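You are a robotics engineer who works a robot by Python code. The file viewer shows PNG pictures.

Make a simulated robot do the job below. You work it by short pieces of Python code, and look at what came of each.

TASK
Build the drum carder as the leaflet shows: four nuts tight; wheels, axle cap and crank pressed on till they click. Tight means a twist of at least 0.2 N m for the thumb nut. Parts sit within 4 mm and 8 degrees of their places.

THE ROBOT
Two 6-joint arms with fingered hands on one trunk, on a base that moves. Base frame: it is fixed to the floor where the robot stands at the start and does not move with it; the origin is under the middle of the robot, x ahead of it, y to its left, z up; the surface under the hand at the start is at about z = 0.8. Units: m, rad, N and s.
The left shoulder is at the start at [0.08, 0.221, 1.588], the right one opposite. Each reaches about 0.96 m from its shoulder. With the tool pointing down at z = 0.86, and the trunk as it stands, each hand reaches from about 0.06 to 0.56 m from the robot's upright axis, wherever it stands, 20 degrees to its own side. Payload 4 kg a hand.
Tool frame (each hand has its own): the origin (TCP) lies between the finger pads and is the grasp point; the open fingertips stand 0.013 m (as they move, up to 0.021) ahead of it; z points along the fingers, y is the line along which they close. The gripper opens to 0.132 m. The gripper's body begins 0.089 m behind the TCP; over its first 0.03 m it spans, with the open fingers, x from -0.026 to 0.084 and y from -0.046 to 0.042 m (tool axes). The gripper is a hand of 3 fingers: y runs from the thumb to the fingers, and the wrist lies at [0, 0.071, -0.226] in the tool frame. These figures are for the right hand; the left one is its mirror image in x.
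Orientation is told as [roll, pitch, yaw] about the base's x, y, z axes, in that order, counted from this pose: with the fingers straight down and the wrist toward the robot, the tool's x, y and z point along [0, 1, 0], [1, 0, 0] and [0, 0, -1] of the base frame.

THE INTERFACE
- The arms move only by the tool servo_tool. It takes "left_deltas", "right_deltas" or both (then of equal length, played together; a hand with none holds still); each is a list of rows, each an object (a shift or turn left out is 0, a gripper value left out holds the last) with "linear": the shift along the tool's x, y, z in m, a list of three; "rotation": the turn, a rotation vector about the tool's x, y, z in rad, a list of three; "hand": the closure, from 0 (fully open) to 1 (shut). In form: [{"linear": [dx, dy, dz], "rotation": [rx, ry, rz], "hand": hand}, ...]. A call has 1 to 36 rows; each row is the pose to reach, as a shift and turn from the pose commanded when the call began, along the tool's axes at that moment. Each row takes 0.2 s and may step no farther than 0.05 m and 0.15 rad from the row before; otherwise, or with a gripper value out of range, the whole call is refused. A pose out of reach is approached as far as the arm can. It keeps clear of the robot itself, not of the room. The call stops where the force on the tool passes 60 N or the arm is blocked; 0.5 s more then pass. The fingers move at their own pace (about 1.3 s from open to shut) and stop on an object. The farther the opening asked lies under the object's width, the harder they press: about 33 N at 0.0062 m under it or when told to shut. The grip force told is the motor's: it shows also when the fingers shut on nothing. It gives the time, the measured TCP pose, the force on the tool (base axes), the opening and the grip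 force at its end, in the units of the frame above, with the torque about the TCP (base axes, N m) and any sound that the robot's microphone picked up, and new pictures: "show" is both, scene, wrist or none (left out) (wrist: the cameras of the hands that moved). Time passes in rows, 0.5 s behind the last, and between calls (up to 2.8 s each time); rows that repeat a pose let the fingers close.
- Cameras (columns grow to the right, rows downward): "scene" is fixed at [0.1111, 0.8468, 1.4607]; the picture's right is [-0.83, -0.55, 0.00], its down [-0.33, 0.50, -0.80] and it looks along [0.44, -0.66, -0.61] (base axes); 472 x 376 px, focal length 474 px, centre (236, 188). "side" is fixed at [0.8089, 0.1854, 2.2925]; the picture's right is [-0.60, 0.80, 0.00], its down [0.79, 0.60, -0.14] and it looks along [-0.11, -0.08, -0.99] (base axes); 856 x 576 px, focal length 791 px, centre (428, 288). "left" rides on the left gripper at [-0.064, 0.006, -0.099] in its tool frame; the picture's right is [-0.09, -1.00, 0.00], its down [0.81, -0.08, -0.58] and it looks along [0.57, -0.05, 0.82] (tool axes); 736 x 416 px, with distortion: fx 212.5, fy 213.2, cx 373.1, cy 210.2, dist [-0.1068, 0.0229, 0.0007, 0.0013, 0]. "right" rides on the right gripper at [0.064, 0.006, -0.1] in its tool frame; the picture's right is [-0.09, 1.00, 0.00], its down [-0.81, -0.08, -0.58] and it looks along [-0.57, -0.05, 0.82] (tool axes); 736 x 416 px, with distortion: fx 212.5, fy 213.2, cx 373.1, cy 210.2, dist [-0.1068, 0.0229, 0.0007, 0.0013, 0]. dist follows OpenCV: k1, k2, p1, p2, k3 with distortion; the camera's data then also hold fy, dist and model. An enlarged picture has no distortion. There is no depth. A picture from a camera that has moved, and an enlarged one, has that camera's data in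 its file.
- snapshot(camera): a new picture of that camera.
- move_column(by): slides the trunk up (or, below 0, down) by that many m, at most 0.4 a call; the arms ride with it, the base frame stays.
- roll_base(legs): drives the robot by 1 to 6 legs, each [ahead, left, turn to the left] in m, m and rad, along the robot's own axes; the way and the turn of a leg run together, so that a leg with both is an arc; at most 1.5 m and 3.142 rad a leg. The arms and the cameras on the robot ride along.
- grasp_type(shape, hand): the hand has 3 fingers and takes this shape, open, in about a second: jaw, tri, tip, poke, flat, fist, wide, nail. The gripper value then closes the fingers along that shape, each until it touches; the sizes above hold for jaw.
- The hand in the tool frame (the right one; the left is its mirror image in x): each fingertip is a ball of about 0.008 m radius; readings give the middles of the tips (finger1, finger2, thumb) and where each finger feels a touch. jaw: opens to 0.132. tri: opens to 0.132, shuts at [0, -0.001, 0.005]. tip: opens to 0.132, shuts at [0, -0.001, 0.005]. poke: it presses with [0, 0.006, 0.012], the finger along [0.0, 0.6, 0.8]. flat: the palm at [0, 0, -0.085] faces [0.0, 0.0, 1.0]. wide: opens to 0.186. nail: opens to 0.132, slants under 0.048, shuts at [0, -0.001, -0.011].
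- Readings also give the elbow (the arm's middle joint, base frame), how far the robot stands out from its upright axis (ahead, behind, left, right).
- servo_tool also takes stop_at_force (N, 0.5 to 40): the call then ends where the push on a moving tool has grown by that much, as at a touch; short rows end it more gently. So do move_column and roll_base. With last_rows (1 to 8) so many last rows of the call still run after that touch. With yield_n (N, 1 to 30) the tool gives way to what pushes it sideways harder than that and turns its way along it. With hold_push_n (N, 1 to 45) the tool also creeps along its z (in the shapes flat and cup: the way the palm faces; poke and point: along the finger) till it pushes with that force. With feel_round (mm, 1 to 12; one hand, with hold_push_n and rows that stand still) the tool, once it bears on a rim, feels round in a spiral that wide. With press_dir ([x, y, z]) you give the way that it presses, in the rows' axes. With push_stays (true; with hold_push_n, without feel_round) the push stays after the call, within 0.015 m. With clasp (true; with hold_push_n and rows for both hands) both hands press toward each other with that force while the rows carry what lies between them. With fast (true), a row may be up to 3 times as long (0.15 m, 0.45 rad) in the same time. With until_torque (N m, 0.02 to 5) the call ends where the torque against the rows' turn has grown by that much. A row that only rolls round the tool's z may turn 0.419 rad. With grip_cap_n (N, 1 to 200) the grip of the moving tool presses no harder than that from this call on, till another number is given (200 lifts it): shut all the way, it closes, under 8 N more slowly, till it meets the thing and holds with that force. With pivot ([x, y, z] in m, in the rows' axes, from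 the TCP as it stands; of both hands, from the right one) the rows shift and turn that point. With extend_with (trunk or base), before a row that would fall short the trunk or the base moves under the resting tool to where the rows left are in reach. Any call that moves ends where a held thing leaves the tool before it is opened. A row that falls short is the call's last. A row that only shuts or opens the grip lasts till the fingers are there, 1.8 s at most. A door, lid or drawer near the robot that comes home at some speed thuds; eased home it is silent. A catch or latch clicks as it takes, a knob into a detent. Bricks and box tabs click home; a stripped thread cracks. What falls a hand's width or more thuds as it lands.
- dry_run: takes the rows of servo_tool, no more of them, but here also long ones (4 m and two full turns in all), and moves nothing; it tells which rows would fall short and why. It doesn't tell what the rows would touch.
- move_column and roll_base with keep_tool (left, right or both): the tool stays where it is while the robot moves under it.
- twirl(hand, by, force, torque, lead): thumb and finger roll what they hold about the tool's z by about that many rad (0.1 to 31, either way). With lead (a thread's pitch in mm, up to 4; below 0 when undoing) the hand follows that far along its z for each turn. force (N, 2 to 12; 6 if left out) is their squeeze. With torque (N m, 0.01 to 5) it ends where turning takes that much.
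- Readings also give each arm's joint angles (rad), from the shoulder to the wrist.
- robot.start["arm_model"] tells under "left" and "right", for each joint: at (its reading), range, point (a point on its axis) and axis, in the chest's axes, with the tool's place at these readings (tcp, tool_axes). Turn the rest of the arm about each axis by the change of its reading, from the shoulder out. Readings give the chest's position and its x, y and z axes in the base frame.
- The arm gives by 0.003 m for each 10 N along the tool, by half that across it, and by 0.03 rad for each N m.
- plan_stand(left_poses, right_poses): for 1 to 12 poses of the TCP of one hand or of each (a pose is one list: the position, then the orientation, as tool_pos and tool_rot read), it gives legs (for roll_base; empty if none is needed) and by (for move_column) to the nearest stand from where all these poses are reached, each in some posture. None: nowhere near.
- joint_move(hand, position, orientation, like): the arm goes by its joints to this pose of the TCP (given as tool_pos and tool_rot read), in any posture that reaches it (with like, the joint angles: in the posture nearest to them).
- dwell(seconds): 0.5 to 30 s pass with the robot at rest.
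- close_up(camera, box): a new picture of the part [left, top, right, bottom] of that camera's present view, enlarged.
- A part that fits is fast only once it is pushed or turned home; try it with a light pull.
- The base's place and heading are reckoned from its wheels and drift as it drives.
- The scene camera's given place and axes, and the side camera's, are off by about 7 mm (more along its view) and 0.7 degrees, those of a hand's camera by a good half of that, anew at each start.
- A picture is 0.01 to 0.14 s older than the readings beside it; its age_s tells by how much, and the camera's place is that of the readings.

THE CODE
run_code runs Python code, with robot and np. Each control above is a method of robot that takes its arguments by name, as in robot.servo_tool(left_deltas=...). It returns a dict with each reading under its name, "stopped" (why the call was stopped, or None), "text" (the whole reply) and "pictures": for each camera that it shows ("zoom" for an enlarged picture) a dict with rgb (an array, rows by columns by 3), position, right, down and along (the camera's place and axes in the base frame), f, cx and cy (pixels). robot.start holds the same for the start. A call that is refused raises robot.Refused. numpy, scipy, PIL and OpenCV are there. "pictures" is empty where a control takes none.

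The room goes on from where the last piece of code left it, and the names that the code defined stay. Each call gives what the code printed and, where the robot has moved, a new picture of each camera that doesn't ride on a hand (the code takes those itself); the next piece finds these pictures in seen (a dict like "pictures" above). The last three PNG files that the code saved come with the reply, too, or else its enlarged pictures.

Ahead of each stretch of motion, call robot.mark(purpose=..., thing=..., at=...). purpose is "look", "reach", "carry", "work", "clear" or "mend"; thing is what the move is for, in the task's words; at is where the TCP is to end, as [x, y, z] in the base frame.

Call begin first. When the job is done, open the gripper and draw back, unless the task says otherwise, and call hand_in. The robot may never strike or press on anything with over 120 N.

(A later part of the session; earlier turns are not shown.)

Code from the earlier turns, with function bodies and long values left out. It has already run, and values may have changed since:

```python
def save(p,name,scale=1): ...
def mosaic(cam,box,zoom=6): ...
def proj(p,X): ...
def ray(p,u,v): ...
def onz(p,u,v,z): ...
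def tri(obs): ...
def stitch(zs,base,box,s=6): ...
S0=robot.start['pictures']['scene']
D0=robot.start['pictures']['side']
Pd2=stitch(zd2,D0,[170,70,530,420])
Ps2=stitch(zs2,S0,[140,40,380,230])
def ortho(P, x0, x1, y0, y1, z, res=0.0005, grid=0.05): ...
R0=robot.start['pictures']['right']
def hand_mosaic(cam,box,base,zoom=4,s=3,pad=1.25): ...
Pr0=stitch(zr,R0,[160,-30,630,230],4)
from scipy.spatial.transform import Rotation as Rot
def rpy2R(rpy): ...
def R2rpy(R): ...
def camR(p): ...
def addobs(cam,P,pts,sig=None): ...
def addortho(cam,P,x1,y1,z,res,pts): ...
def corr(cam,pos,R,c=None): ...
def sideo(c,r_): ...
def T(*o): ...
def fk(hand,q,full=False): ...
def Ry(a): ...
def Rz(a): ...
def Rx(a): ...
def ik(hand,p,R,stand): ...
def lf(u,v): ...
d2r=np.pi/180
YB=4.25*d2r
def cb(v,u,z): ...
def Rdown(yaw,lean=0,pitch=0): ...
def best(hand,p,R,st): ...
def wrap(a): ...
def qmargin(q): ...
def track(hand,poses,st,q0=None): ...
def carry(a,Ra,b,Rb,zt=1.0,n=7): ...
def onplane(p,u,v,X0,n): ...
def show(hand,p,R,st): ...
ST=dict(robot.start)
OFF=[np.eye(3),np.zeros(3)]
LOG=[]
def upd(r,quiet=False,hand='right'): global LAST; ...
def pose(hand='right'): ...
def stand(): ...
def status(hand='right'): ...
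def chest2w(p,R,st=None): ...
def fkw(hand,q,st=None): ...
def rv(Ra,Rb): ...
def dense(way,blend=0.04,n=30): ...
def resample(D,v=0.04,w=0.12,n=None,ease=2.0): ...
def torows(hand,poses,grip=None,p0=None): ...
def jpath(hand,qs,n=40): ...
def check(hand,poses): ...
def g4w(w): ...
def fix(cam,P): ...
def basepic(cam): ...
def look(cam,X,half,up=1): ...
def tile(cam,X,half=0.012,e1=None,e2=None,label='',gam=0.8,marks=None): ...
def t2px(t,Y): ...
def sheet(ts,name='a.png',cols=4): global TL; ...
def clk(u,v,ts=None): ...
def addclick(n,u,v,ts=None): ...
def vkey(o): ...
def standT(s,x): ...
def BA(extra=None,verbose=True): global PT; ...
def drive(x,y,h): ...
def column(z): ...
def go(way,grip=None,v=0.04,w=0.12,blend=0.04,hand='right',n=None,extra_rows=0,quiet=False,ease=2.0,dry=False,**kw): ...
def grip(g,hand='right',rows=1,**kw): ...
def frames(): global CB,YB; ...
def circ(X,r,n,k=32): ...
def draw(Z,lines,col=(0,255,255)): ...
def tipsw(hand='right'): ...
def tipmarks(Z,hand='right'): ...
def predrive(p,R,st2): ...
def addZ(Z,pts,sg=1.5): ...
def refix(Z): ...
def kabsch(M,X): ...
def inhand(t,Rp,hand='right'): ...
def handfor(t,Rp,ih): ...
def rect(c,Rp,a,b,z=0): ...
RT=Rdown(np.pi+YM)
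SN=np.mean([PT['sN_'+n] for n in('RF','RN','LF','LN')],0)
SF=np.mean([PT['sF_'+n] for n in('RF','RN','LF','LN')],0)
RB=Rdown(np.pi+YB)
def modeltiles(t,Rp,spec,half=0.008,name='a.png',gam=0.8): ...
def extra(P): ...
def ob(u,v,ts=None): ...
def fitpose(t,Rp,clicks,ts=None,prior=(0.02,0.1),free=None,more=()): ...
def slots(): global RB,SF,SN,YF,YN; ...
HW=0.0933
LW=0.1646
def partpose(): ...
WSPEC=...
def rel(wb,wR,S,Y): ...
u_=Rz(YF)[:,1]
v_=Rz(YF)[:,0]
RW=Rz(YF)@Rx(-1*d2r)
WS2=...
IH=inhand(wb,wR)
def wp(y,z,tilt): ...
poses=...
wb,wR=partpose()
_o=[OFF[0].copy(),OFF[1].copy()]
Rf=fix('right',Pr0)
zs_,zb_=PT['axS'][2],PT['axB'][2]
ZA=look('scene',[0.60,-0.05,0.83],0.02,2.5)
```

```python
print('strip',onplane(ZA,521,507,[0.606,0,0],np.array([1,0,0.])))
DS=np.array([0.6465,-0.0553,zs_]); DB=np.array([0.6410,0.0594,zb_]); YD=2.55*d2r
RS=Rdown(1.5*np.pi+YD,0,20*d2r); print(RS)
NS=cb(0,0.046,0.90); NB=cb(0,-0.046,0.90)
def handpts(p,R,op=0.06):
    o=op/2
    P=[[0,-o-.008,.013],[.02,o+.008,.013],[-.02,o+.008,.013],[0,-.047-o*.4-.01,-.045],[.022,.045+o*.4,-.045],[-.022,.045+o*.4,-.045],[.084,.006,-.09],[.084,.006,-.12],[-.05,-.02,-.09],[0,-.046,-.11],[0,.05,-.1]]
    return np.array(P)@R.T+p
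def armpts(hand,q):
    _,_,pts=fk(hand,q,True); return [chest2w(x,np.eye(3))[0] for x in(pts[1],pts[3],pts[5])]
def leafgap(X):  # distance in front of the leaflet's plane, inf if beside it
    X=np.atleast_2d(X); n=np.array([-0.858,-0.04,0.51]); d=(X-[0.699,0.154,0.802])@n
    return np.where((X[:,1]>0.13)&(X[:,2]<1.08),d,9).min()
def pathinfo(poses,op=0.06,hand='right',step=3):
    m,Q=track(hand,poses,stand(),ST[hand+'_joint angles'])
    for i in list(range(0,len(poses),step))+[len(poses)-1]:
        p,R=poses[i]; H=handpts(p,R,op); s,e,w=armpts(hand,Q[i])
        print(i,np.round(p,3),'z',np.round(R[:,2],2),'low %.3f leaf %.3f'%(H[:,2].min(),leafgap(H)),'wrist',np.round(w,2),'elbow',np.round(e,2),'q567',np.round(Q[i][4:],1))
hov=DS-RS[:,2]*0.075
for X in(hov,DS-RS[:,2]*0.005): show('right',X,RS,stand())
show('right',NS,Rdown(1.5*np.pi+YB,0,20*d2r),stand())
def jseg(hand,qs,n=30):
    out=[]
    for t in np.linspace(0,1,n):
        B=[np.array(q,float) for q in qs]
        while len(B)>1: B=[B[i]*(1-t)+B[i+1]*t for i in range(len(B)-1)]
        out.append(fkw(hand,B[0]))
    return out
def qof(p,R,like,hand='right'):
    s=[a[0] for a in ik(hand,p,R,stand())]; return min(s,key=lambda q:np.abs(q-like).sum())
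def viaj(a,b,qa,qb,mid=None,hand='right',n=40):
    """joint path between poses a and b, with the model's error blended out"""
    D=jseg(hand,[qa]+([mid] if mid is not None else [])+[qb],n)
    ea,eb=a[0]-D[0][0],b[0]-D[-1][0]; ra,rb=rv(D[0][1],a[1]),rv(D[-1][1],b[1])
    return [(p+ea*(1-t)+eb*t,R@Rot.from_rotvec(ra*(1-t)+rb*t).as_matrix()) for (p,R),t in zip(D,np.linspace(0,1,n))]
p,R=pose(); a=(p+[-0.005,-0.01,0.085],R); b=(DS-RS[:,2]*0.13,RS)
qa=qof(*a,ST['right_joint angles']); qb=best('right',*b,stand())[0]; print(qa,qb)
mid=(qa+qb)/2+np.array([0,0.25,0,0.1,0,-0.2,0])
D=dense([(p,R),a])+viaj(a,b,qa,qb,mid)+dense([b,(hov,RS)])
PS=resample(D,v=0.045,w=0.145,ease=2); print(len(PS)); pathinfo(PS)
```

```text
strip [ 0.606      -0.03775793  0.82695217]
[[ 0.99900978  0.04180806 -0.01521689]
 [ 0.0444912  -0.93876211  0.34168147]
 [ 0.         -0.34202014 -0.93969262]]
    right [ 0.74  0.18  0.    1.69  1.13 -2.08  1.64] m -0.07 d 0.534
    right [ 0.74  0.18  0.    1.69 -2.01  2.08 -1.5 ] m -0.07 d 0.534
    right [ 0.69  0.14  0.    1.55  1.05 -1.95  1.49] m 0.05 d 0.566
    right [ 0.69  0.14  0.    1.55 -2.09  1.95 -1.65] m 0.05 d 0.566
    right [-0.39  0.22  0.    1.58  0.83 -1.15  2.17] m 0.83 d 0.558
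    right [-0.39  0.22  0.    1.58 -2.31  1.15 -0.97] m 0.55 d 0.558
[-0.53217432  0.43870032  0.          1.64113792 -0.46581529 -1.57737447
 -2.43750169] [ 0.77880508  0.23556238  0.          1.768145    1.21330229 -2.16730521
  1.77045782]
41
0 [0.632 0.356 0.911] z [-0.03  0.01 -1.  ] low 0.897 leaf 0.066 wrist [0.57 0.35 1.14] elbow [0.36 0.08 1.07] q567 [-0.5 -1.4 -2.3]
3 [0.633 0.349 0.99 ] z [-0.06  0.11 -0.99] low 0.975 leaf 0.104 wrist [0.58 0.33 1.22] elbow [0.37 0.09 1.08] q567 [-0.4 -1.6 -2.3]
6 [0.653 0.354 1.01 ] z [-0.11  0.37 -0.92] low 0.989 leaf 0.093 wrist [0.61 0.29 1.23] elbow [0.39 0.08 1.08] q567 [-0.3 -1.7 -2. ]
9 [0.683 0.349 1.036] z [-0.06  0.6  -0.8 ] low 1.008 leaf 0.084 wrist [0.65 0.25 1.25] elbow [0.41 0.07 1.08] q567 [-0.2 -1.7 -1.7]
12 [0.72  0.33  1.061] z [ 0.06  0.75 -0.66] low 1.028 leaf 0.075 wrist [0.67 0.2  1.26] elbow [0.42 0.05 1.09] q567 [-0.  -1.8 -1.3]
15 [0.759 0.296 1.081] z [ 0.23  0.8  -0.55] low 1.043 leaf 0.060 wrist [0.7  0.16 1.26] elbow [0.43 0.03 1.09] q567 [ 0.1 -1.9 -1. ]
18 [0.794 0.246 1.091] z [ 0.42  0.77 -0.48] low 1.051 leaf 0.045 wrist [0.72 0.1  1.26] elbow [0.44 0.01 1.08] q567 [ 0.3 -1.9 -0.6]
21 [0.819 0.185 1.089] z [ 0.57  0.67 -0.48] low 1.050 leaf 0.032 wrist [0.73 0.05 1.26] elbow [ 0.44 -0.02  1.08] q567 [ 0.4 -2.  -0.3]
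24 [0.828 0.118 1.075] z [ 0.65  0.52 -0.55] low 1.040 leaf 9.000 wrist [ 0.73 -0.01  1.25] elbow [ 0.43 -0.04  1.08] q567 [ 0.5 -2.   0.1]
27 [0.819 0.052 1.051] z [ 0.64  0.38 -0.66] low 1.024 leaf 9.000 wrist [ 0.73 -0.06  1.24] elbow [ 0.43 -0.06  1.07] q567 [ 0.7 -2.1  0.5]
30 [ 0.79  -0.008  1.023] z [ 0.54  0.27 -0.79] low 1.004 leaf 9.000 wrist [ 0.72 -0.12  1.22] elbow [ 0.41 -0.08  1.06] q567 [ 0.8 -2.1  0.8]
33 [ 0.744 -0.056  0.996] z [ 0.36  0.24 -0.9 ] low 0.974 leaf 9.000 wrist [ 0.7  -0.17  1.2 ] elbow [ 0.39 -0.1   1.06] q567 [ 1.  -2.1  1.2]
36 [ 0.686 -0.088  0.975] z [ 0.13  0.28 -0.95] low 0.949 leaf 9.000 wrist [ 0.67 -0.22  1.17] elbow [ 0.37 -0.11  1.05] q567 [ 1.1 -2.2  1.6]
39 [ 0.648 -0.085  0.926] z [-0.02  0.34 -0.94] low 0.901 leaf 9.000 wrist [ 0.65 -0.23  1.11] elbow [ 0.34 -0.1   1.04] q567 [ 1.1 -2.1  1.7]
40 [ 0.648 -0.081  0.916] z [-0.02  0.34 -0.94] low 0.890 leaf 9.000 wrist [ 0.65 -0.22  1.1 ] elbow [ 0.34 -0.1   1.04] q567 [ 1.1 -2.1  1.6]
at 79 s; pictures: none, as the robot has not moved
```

```python
RS=Rdown(0.5*np.pi+YD,0,-23*d2r); print(RS)
TCP_S=DS-RS[:,2]*0.005-RS[:,1]*0.0005
hov=TCP_S-RS[:,2]*0.05
for X in(hov,TCP_S,TCP_S+[0,0,0.13]): show('right',X,RS,stand())
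for tl in(23,35):
    for dz in(0,0.08): show('right',NS+[0,0,dz],Rdown(0.5*np.pi+YB,0,-tl*d2r),stand())
p,R=pose()
way=[(p+[0,0,0.085],R),([0.63,0.10,1.02],Rdown(0.72*np.pi,0,-12*d2r)),(TCP_S-RS[:,2]*0.15,RS),(hov,RS)]
PS=resample(dense([pose()]+way,[0.04,0.1,0.04]),v=0.04,w=0.12,ease=3); print(len(PS)); pathinfo(PS)
print(robot.dry_run(right_deltas=torows('right',PS))['text'])
```

```text
[[-0.99900978 -0.04095437 -0.0173841 ]
 [-0.0444912   0.91959335  0.39034422]
 [ 0.          0.39073113 -0.92050485]]
    right [ 0.46  0.11  0.    1.86 -0.31 -1.91 -1.83] m 0.09 d 0.489
    right [0.46 0.11 0.   1.86 2.83 1.91 1.31] m 0.03 d 0.489
    right [ 0.41  0.07  0.    1.77 -0.3  -1.8  -1.74] m 0.20 d 0.514
    right [0.41 0.07 0.   1.77 2.84 1.8  1.4 ] m 0.02 d 0.514
    right [ 0.41  0.19  0.    2.02 -0.36 -2.16 -1.87] m -0.15 d 0.446
    right [0.41 0.19 0.   2.02 2.78 2.16 1.27] m -0.15 d 0.446
    right [-0.57  0.47  0.    1.35 -0.22 -2.05 -0.8 ] m -0.04 d 0.607
    right [-0.57  0.47  0.    1.35  2.92  2.05  2.35] m -0.06 d 0.607
    right [-0.57  0.53  0.    1.5  -0.25 -2.24 -0.85] m -0.24 d 0.577
    right [-0.57  0.53  0.    1.5   2.89  2.24  2.29] m -0.24 d 0.577
    right [-0.5   0.37  0.    1.48 -0.07 -1.92 -0.8 ] m 0.09 d 0.580
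    right [-0.5   0.37  0.    1.48  3.08  1.92  2.34] m -0.21 d 0.580
    right [-0.5   0.43  0.    1.63 -0.07 -2.13 -0.81] m -0.12 d 0.547
    right [-0.5   0.43  0.    1.63  3.07  2.13  2.33] m -0.21 d 0.547
21
0 [0.633 0.357 0.906] z [-0.03  0.01 -1.  ] low 0.892 leaf 0.063 wrist [0.57 0.35 1.13] elbow [0.36 0.08 1.07] q567 [-0.5 -1.4 -2.3]
3 [0.632 0.333 0.986] z [-0.04  0.02 -1.  ] low 0.971 leaf 0.104 wrist [0.57 0.33 1.21] elbow [0.37 0.09 1.08] q567 [-0.5 -1.6 -2.4]
6 [0.631 0.241 1.001] z [-0.09  0.07 -0.99] low 0.984 leaf 0.117 wrist [0.59 0.25 1.23] elbow [0.36 0.05 1.06] q567 [-0.5 -1.8 -2.3]
9 [0.631 0.148 1.012] z [-0.12  0.13 -0.98] low 0.992 leaf 0.176 wrist [0.61 0.16 1.25] elbow [0.36 0.01 1.05] q567 [-0.5 -2.  -2.2]
12 [0.635 0.046 1.01 ] z [-0.12  0.23 -0.97] low 0.988 leaf 9.000 wrist [0.63 0.05 1.25] elbow [ 0.36 -0.02  1.04] q567 [-0.5 -2.1 -2.1]
15 [ 0.645 -0.064  0.995] z [-0.06  0.34 -0.94] low 0.970 leaf 9.000 wrist [ 0.64 -0.08  1.23] elbow [ 0.36 -0.06  1.04] q567 [-0.4 -2.1 -2. ]
18 [ 0.648 -0.087  0.919] z [-0.02  0.39 -0.92] low 0.892 leaf 9.000 wrist [ 0.65 -0.11  1.15] elbow [ 0.33 -0.07  1.03] q567 [-0.3 -2.  -1.9]
20 [ 0.647 -0.077  0.896] z [-0.02  0.39 -0.92] low 0.869 leaf 9.000 wrist [ 0.65 -0.1   1.13] elbow [ 0.32 -0.07  1.03] q567 [-0.3 -1.9 -1.8]
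right hand would fall short: row 11, 12, 13, 14, 15, 16, 17, 18 (row 11: joint 5 at its end (1 is at the shoulder); short by 0.029 m and 0.105 rad; another posture of the arm reaches the last pose; with extend_with the robot looks for a place from which the rows are in reach)
right fingertips at the last pose, as now bent (base frame): [[0.634, -0.061, 0.894], [0.658, -0.059, 0.895], [0.647, -0.103, 0.877]]
at 79 s; pictures: scene, side
```

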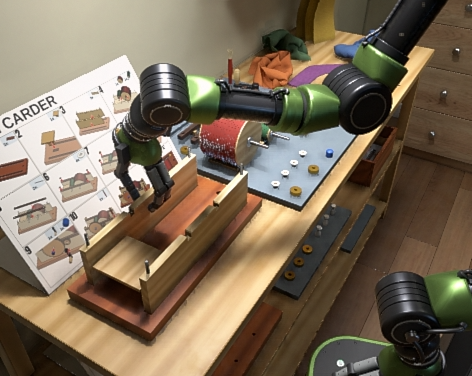

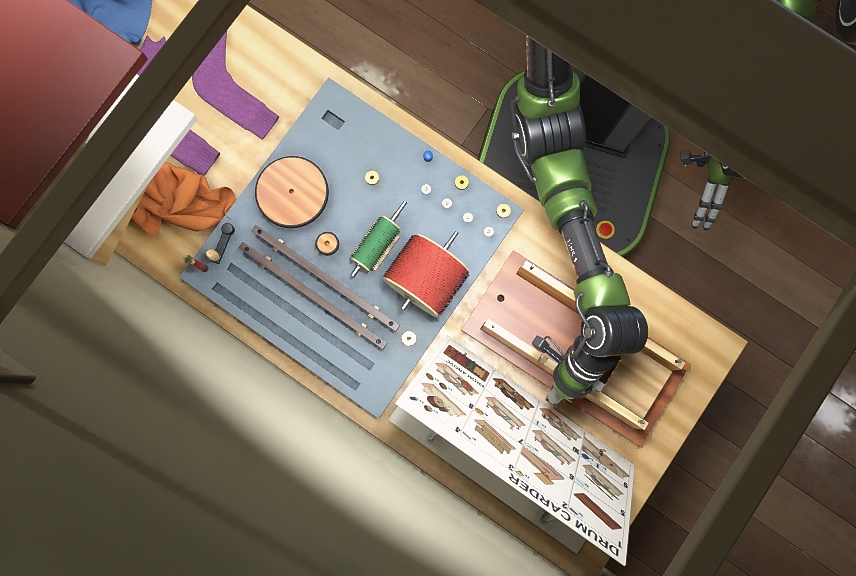

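```python
st=(*stand()[:3],1.56)
for X in(hov,TCP_S,TCP_S+[0,0,0.15]): show('right',X,RS,st)
for tl in(30,40):
    for dz in(0,0.1): show('right',NS+[0,0,dz],Rdown(0.5*np.pi+YB,0,-tl*d2r),st)
column(1.56)
robot.mark(purpose='reach',thing='small drum',at=[float(x) for x in TCP_S])
way=[([0.63,0.10,1.03],Rdown(0.72*np.pi,0,-12*d2r)),(TCP_S-RS[:,2]*0.15,RS),(hov,RS)]
go(way,grip=lambda i,n:g4w(0.031+(0.059-0.031)*min(1,(i+1)/6)),blend=[0.1,0.04],ease=3)
print(ST['right_fingertips'])
p,R=pose(); save(look('right',p+[0,0,-0.02],0.12,1.5),'b.png')
nm=['railN_L','railF_L','nutA','smallw','railN_R','railF_R','bigw','hub']
sheet([tile('right',PT[n],0.012,label=n) for n in nm]);
```

```text
right [ 0.46  0.08  0.    1.42 -0.3  -1.47 -1.69] m 0.54 d 0.593
    right [0.46 0.08 0.   1.42 2.85 1.47 1.45] m 0.02 d 0.593
    right [ 0.41  0.11  0.    1.25 -0.3  -1.35 -1.6 ] m 0.66 d 0.625
    right [0.41 0.11 0.   1.25 2.84 1.35 1.54] m 0.02 d 0.625
    right [ 0.41  0.07  0.    1.74 -0.3  -1.78 -1.74] m 0.23 d 0.521
    right [0.41 0.07 0.   1.74 2.84 1.78 1.41] m 0.02 d 0.521
    right [-0.53  0.45  0.    0.9  -0.12 -1.49 -0.73] m 0.52 d 0.679
    right [-0.53  0.45  0.    0.9   3.02  1.49  2.41] m -0.16 d 0.679
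    right [-0.53  0.4   0.    1.28 -0.12 -1.81 -0.77] m 0.20 d 0.620
    right [-0.53  0.4   0.    1.28  3.02  1.81  2.37] m -0.16 d 0.620
    right [-0.48  0.36  0.    1.    0.   -1.37 -0.81] m 0.64 d 0.665
    right [-0.48  0.36  0.    1.   -3.14  1.37  2.34] m -0.28 d 0.665
    right [-0.48  0.31  0.    1.37  0.   -1.69 -0.81] m 0.32 d 0.604
    right [-0.48  0.31  0.    1.37 -3.14  1.69  2.34] m -0.28 d 0.604
t 82.0 stopped None | pos [0.6314 0.3569 1.0591] rpy [  -0.92   -1.43 -176.05] F [0.2, -0.9, 0.1] T [-0.01, 0.0, 0.03] w 0.031 gf 0.0 q [-0.541, 0.407, 0.0, 1.44, -0.48, -1.367, -2.325]
chest [0.0916, 0.1217, 1.5597]
  IK: lim margin 0.28, maxstep 0.11, end q [ 0.46  0.08  0.    1.43 -0.3  -1.47 -1.69] min|q6| 1.38
t 86.7 stopped None | pos [ 0.648  -0.0806  0.8966] rpy [ 6.000e-02 -2.315e+01  9.227e+01] F [0.5, 0.2, 0.3] T [-0.02, 0.02, 0.0] w 0.0592 gf 0.1 q [0.459, 0.089, 0.0, 1.421, -0.293, -1.47, -1.689]
   > right joints allow a turn about the tool's z of: [1.047, -1.047]
[[0.0122, 0.0369, 0.0044], [-0.0117, 0.037, 0.0047], [-0.0005, -0.0389, 0.0043]]
at 87 s; pictures: scene, side, b.png, a.png
```

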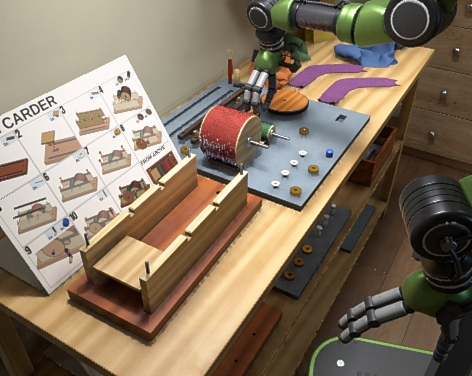

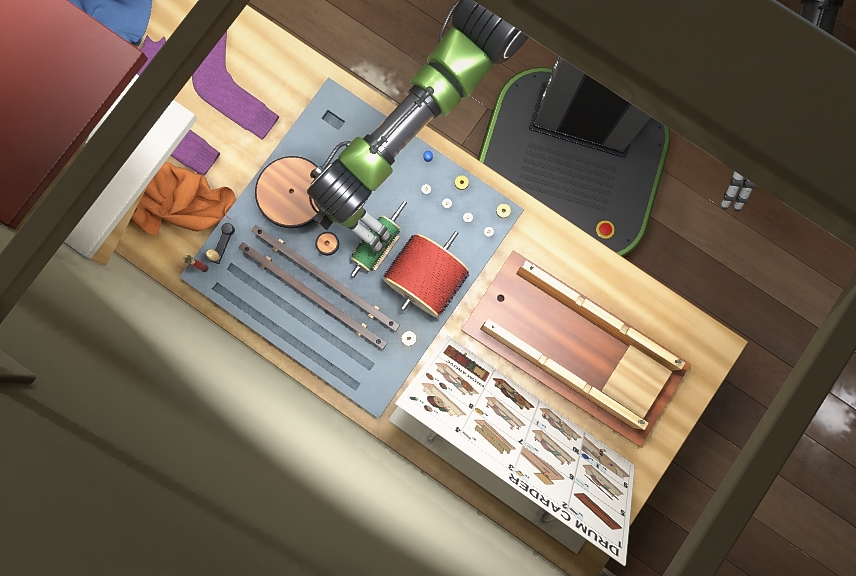

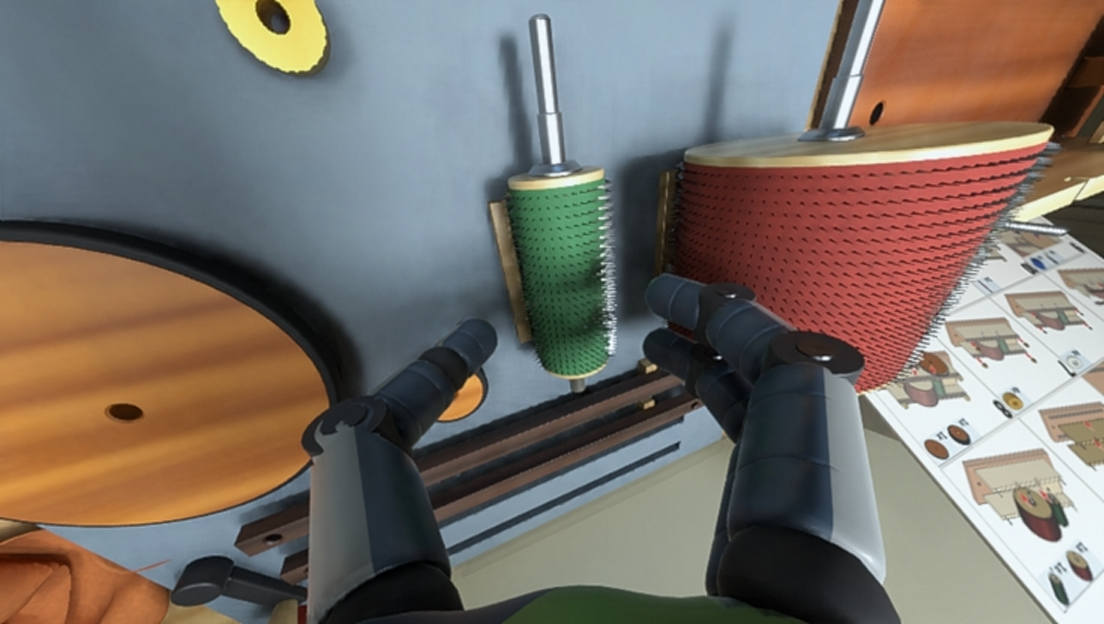

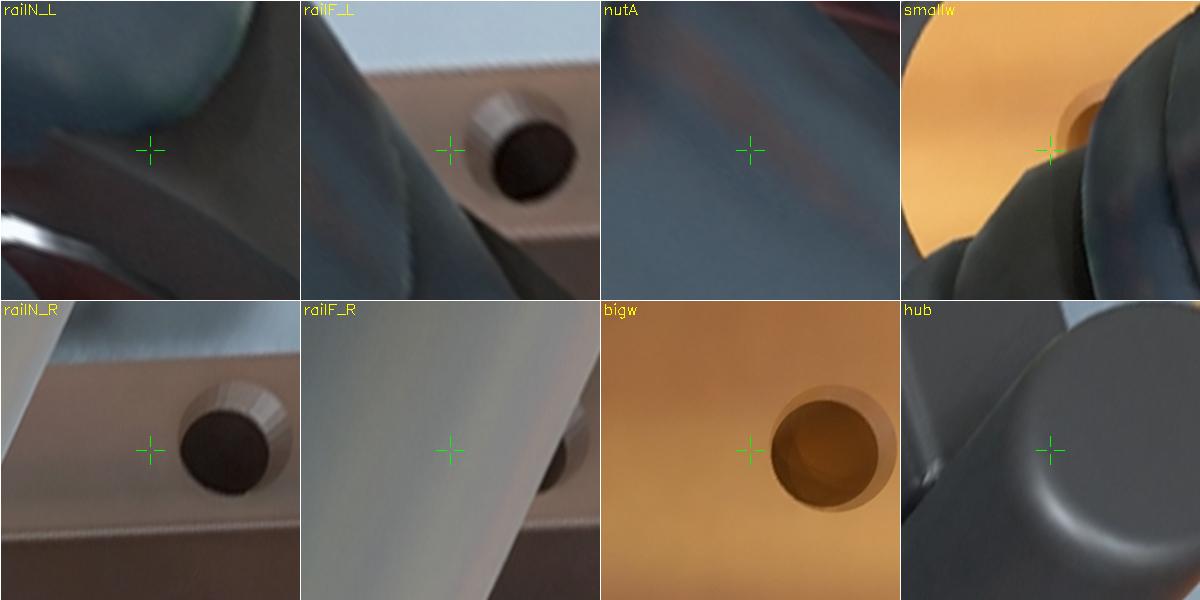

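```python
for n,u,v in[('railF_L',520,144),('railN_R',235,437),('bigw',833,449)]: addclick(n,u,v)
BA(extra,False)
sheet([tile('right',PT[n],0.012,label=n) for n in['nutB','hole','bFR','axS']]);
```

```text
at 87 s; pictures: a.png
```

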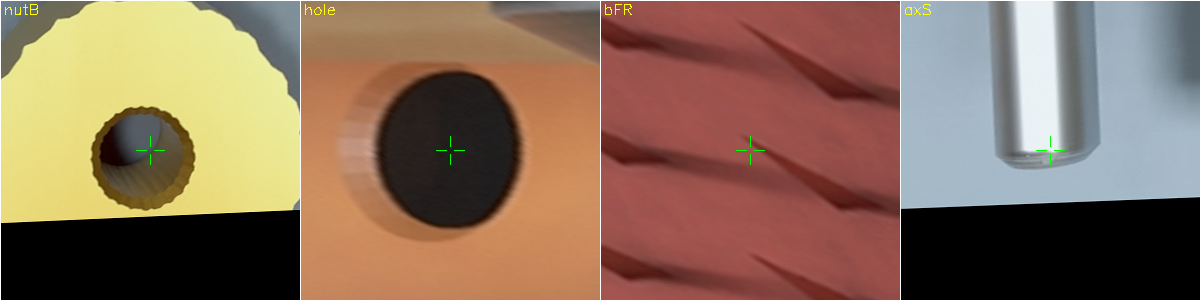

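```python
for n,u,v in[('nutB',143,158),('hole',431,151)]: addclick(n,u,v)
oldS,oldB=PT['axS'].copy(),PT['axB'].copy()
BA(extra); frames(); slots()
DS=DS+PT['axS']-oldS; DB=DB+PT['axB']-oldB; print(DS,DB); status()
TCP_S=DS-RS[:,2]*0.005-RS[:,1]*0.0005
go([(TCP_S-RS[:,2]*0.032,RS),(TCP_S,RS)],v=0.012,blend=0.006,stop_at_force=5)
p,R=pose(); print(R.T@(DS-p)); save(look('right',p+[0,0,-0.0],0.06,1.5),'b.png')
```

```text
scene [ 1.8  1.4  1.5 -4.6  2.  -4.2] +- [2.7 1.4 1.7 1.1 2.  1.7]
side [ 3.   2.8  2.3 -4.7  0.4 -8.3] +- [3.  2.5 1.6 1.7 1.9 2.3]
left [ 0.3 -2.8 -5.  -3.6 -1.2  7.5] +- [1.3 1.3 0.9 2.3 3.  2.8]
right [-2.   2.5 -4.8  0.5 -0.9  3. ] +- [0.6 0.7 0.7 1.2 1.7 2. ]
views [[-0.1, -0.1, 0.2, 0.2, 0.0, 0.1], [-0.0, 0.0, -0.0, -0.2, -0.1, 0.1], [0.0, 0.2, -0.3, 0.0, 0.1, 1.1], [0.0, -0.3, 0.4, 1.0, -0.4, -0.3]]
stand 4 [-1.8  3.5 12.7] +- [0.8 1.3 1.8]
rms 0.56 worst [('scene', 'studNL', np.float64(1.8)), ('scene', 'sN_RF', np.float64(1.6)), ('right', 't2FL', np.float64(1.3)), ('side', 'sF_LN', np.float64(1.3))]
shift base [-0.2  0.1  0.1] mat [0.1 0.2 0.2]
base [0.5717 0.3547 0.8246] 4.151987324907746
slots [0.5097747  0.35029537 0.82475028] [0.63336711 0.35904961 0.82464598] 4.143367935009886 4.1708662000346655 0.33154066645212527
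[ 0.64641961 -0.0552859   0.84511673] [0.64089954 0.05940574 0.88341707]
t 86.7 stopped None | pos [ 0.6484 -0.0745  0.8966] rpy [ 6.000e-02 -2.315e+01  9.229e+01] F [0.5, 0.2, 0.3] T [-0.02, 0.02, 0.0] w 0.0592 gf 0.1 q [0.459, 0.089, 0.0, 1.421, -0.293, -1.47, -1.689]
   > right joints allow a turn about the tool's z of: [1.047, -1.047]
  IK: lim margin 0.54, maxstep 0.04, end q [ 0.43  0.11  0.    1.25 -0.3  -1.34 -1.62] min|q6| 1.34
t 89.3 stopped None | pos [ 0.6475 -0.0551  0.8495] rpy [ -0.11 -22.86  92.75] F [-0.1, 0.3, -0.5] T [0.02, -0.01, -0.01] w 0.0592 gf 0.0 q [0.412, 0.112, 0.0, 1.255, -0.305, -1.344, -1.607]
   > right joints allow a turn about the tool's z of: [4.887, -1.047]
[ 0.00107098 -0.00179583  0.00399764]
at 89 s; pictures: scene, side, b.png
```

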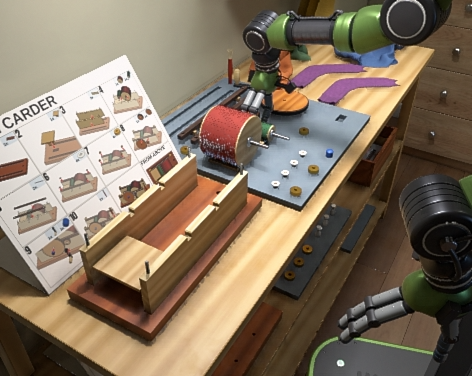

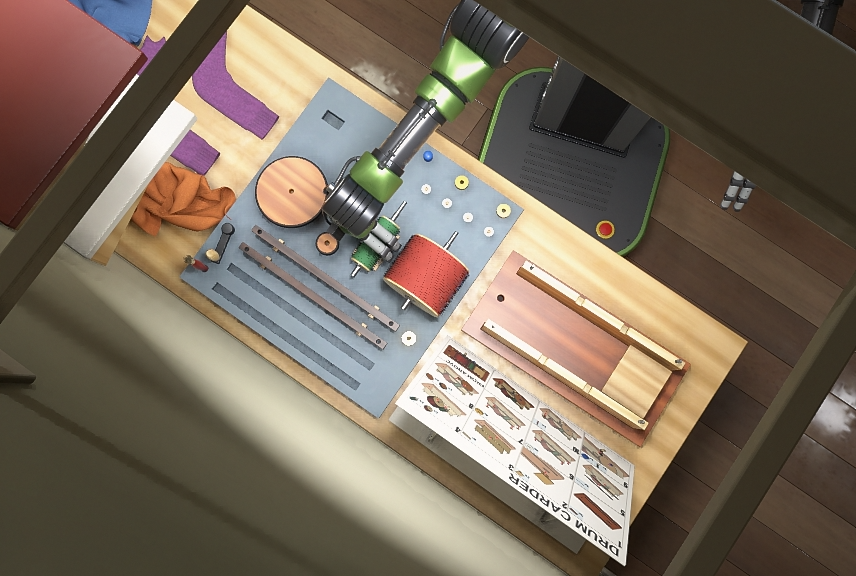

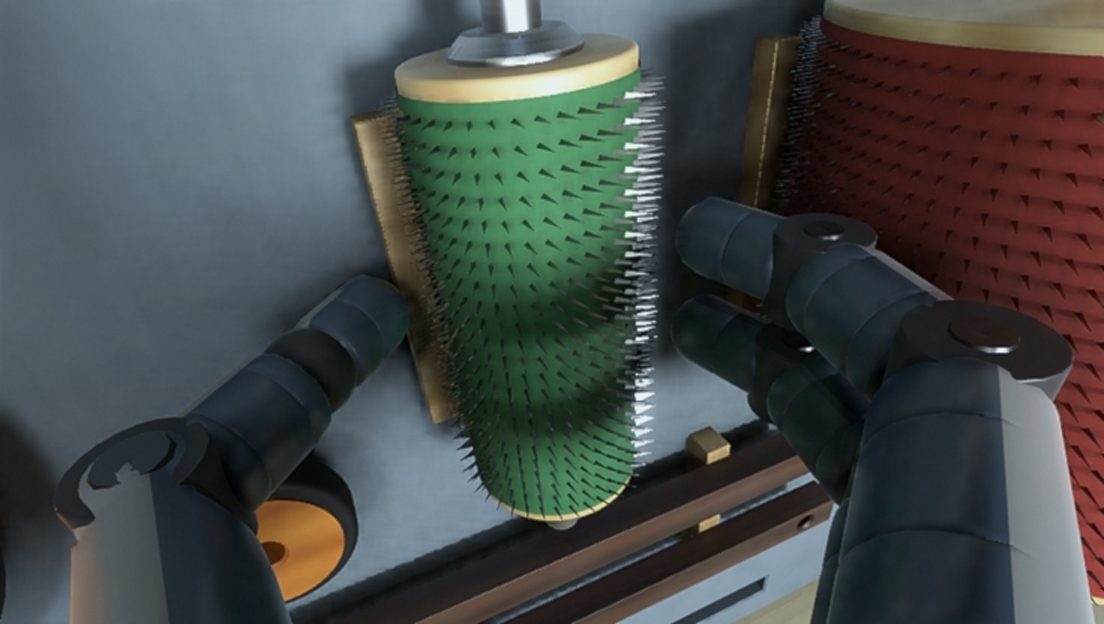

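```python
grip(1.0,grip_cap_n=16)
assert 0.04<ST['right_grip_width']<0.056
p,R=pose()
NS=cb(0,0.046,0.899); NB=cb(0,-0.046,0.899)
IH=inhand(DS,Rz(YD))
RP=Rz(YB)@Rx(10*d2r); a=handfor(NS+[0,0,0.10],RP,IH); b=handfor(NS+[0,0,0.035],RP,IH); print(b[1][:,2])
robot.mark(purpose='carry',thing='small drum',at=[float(x) for x in handfor(NS,RP,IH)[0]])
go([(p+[0,-0.008,0.035],R),(p+[0,-0.02,0.10],R),(p+[-0.02,0.02,0.165],R),([0.585,0.25,1.015],a[1]),a,b],blend=[0.01,0.03,0.04,0.06,0.03],v=0.035,ease=3)
db,dR=partpose()
DSPEC=[('scene',(-0.097,0,0)),('scene',(0.0737,0,0)),('scene',(-0.0705,0,0)),('side',(-0.097,0,0)),('side',(0.0737,0,0)),('side',(-0.0705,0,0))]
modeltiles(db,dR,DSPEC,0.012);
```

```text
t 90.8 stopped None | pos [ 0.6475 -0.0556  0.8495] rpy [ -0.11 -22.69  92.69] F [-0.1, -1.4, -1.2] T [-0.07, -0.02, 0.0] w 0.0477 gf 15.8 q [0.41, 0.11, 0.0, 1.257, -0.309, -1.344, -1.606]
   > right_touch: [[0.0122, 0.0251, 0.0049], [-0.0122, 0.0252, 0.0049], [-0.0001, -0.027, 0.0046]]
   > right joints allow a turn about the tool's z of: [4.887, -1.047]
   tips [[0.0126, 0.031, 0.0047], [-0.0115, 0.0313, 0.0048], [0.0006, -0.0323, 0.0036]]
[-0.03803736  0.53874314 -0.84161095]
  IK: lim margin 0.10, maxstep 0.12, end q [-0.51  0.37  0.    1.13 -0.09 -1.6  -0.77] min|q6| 1.36
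t 92.3 stopped stopped in row 6 (right hand): the held thing left the tool; the commanded pose is now the measured one | pos [ 0.6467 -0.0689  0.9191] rpy [ -0.17 -22.86  92.75] F [0.4, -0.6, -1.4] T [0.03, 0.03, 0.0] w 0.015 gf 0.2 q [0.445, 0.068, 0.0, 1.515, -0.297, -1.539, -1.703]
   > right joints allow a turn about the tool's z of: [0.873, -1.047]
   > stopped in row 6 (right hand): the held thing left the tool; the commanded pose is now the measured one
at 93 s; pictures: scene, side, a.png
```

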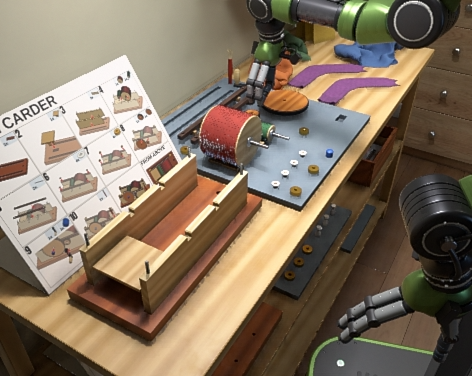

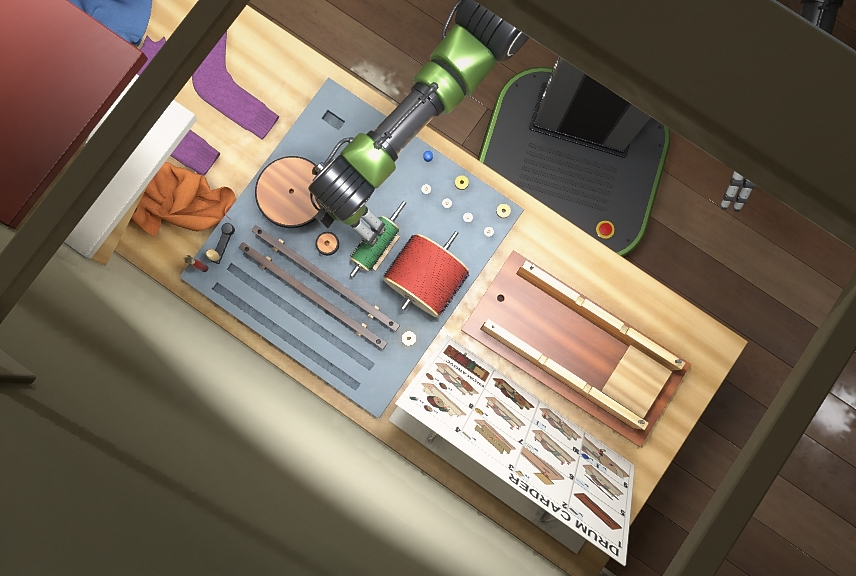

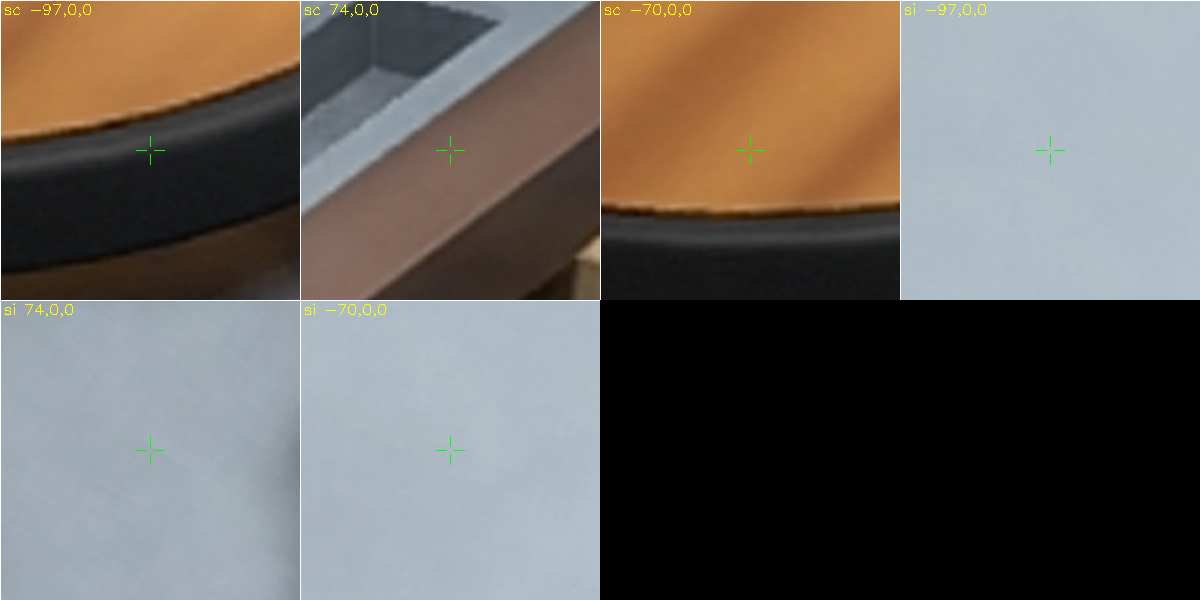

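```python
print(LOG[-1][:200]); print([l for l in LOG[-1].split('\n') if not l.startswith(('left','right','chest','robot','stands','trunk'))])
print(ST['right_fingertips'])
p,R=pose(); save(look('right',DS,0.10,1.5),'b.png')
ts=[tile(c,X+Rz(YD)@[m,0,0],0.012,e1='v',label=c+str(m)) for X in(DS,DB) for c,m in[('scene',-0.097),('side',-0.097),('side',0.0737),('right',-0.05)]]
sheet(ts);
```

```text
time_s: 92.3
left_tool_pos: [0.1458, 0.3831, 0.8749]
left_tool_rot: [-0.002, -0.305, 0.492]
left_force: [-0.8, -0.1, -0.3]
left_torque: [0.01, -0.01, 0.01]
left_grip_width: 0.132
left_gripper_force: 0
['time_s: 92.3', 'stopped in row 6 (right hand): the held thing left the tool; the commanded pose is now the measured one']
[[0.0117, 0.0158, 0.0046], [-0.0122, 0.0162, 0.0051], [0.0, -0.0161, 0.0034]]
at 93 s; pictures: b.png, a.png
```

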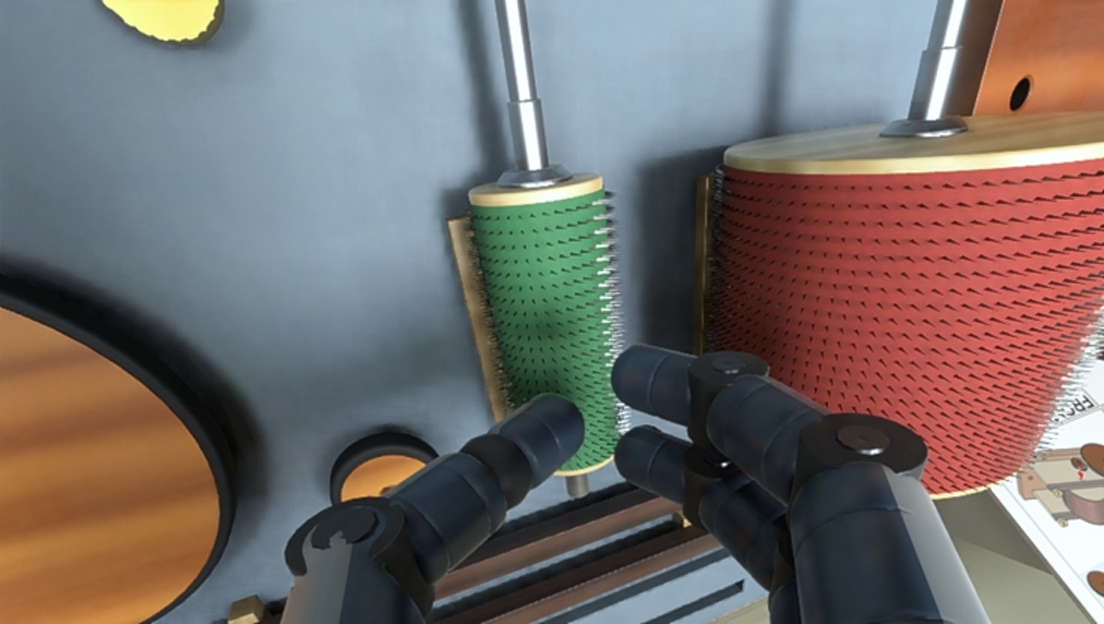

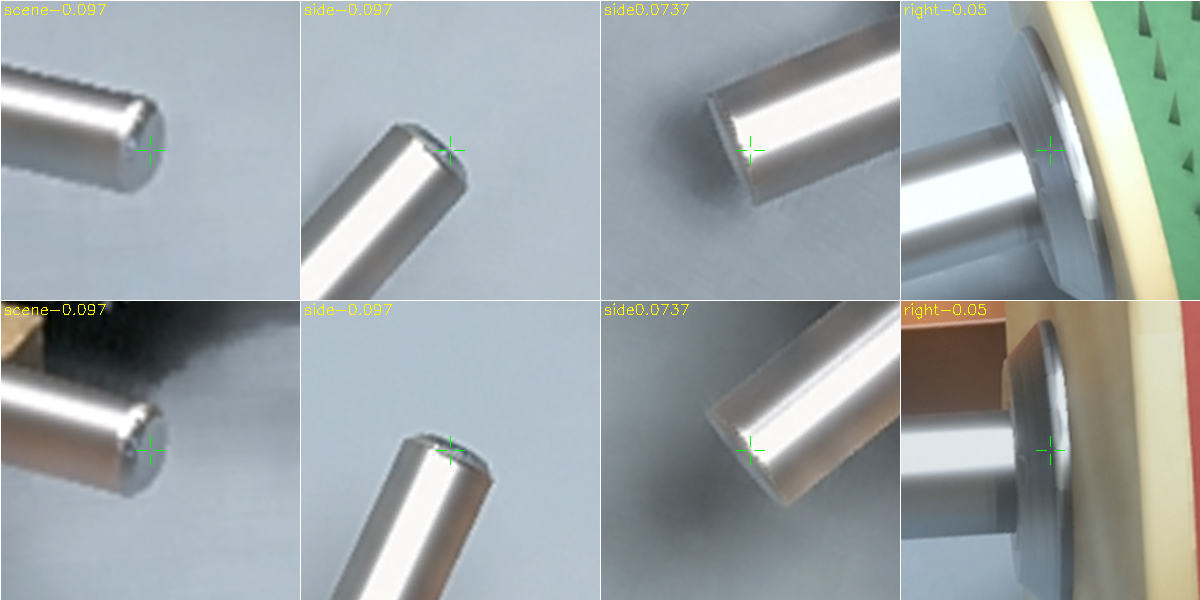

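```python
DS=DS+[0.0007,0,0]
RE=Rdown(np.pi+YD,0,1*d2r); REB=Rdown(np.pi+YB,0,1*d2r)
for y in(-0.02,0.01,0.04):
  for zc in(1.40,1.45):
    st=(0.095-0.047*y,y,stand()[2],zc); print(y,zc,end=' ')
    for n,X,Rr in[('s',DS+[0,0,.02],RE),('sup',DS+[0,0,.18],RE),('sp',NS+[0,0,.02],REB),('b',DB+[0,0,.04],RE),('bup',DB+[0,0,.17],RE),('bp',NB+[0,0,.04],REB),('rN',[.755,-.09,.84],RT),('rNp',[*SN[:2],.915],RB),('rF',[.795,-.09,.84],RT),('rFp',[*SF[:2],.915],RB)]:
        q,m,d=best('right',X,Rr,st); print(' %s %.2f/%.3f'%(n,m,d),end='')
    print()
```

```text
-0.02 1.4  s 0.23/0.471 sup 0.11/0.384 sp 0.71/0.692 b 0.43/0.480 bup 0.24/0.426 bp 0.53/0.610 rN 0.07/0.560 rNp 0.52/0.632 rF 0.06/0.592 rFp 0.76/0.687
-0.02 1.45  s 0.27/0.505 sup 0.15/0.407 sp 0.49/0.712 b 0.48/0.508 bup 0.34/0.443 bp 0.64/0.631 rN 0.10/0.591 rNp 0.64/0.654 rF 0.08/0.621 rFp 0.57/0.707
0.01 1.4  s 0.15/0.464 sup 0.06/0.376 sp 0.65/0.667 b 0.37/0.465 bup 0.23/0.410 bp 0.51/0.586 rN 0.00/0.556 rNp 0.49/0.607 rF -0.01/0.588 rFp 0.71/0.664
0.01 1.45  s 0.18/0.499 sup 0.09/0.398 sp 0.77/0.688 b 0.42/0.494 bup 0.29/0.427 bp 0.62/0.608 rN 0.02/0.588 rNp 0.60/0.630 rF 0.00/0.618 rFp 0.81/0.685
0.04 1.4  s 0.06/0.459 sup -0.00/0.369 sp 0.61/0.643 b 0.31/0.453 bup 0.19/0.395 bp 0.49/0.563 rN -0.08/0.554 rNp 0.47/0.582 rF -0.08/0.586 rFp 0.67/0.641
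0.04 1.45  s 0.09/0.494 sup 0.02/0.392 sp 0.72/0.664 b 0.36/0.482 bup 0.23/0.413 bp 0.60/0.586 rN -0.07/0.586 rNp 0.58/0.606 rF -0.08/0.616 rFp 0.79/0.663
at 93 s; pictures: none, as the robot has not moved
```

```python
M_ST=(0.097,-0.03,stand()[2],1.39)
robot.mark(purpose='mend',thing='small drum',at=[float(x) for x in DS+[0,0,0.02]])
p,R=pose(); tgt=predrive(DS+[0,0,0.075+stand()[3]-M_ST[3]],RE,M_ST); print(tgt[0])
go([(p+[0,-0.01,0.08],R),tgt],grip=lambda i,n:g4w(0.015+(0.112-0.015)*np.clip((i-1)/8,0,1)),blend=0.05)
drive(*M_ST[:3]); column(M_ST[3])
p,R=pose(); save(look('right',p+[0,0,-0.02],0.12,1.3),'b.png')
nm=['railN_L','railF_L','nutA','smallw','W4','W2','nutC','nutB']
sheet([tile('right',PT[n],0.012,label=n) for n in nm]);
```

```text
[0.64046057 0.0997099  1.09031673]
  IK: lim margin 0.21, maxstep 0.10, end q [-0.07 -0.    0.    2.07 -0.26 -1.39 -2.79] min|q6| 1.39
t 96.7 stopped None | pos [0.6394 0.0991 1.0892] rpy [-6.0000e-02  1.2000e+00 -1.7746e+02] F [-0.3, -0.2, 1.6] T [0.0, -0.04, 0.0] w 0.1136 gf 0.1 q [-0.082, 0.0, 0.0, 2.065, -0.262, -1.391, -2.789]
   > right joints allow a turn about the tool's z of: [1.222, -0.175]
t 99.0 stopped None | pos [ 0.6436 -0.0529  1.0903] rpy [ 6.0000e-02  1.2000e+00 -1.7746e+02] F [-0.7, -0.7, 0.5] T [0.03, -0.04, -0.03] w 0.1136 gf 0.0 q [-0.082, 0.0, 0.0, 2.065, -0.26, -1.393, -2.789]
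stand [ 0.094  -0.0298  0.3557  1.5613]
t 101.6 stopped None | pos [ 0.6436 -0.0532  0.92  ] rpy [-6.0000e-02  1.2000e+00 -1.7746e+02] F [0.8, 0.6, 0.3] T [0.02, -0.01, 0.03] w 0.1136 gf 0.0 q [-0.082, 0.0, 0.0, 2.068, -0.26, -1.395, -2.789]
chest [0.095, -0.0325, 1.3885]
at 102 s; pictures: scene, side, b.png, a.png
```

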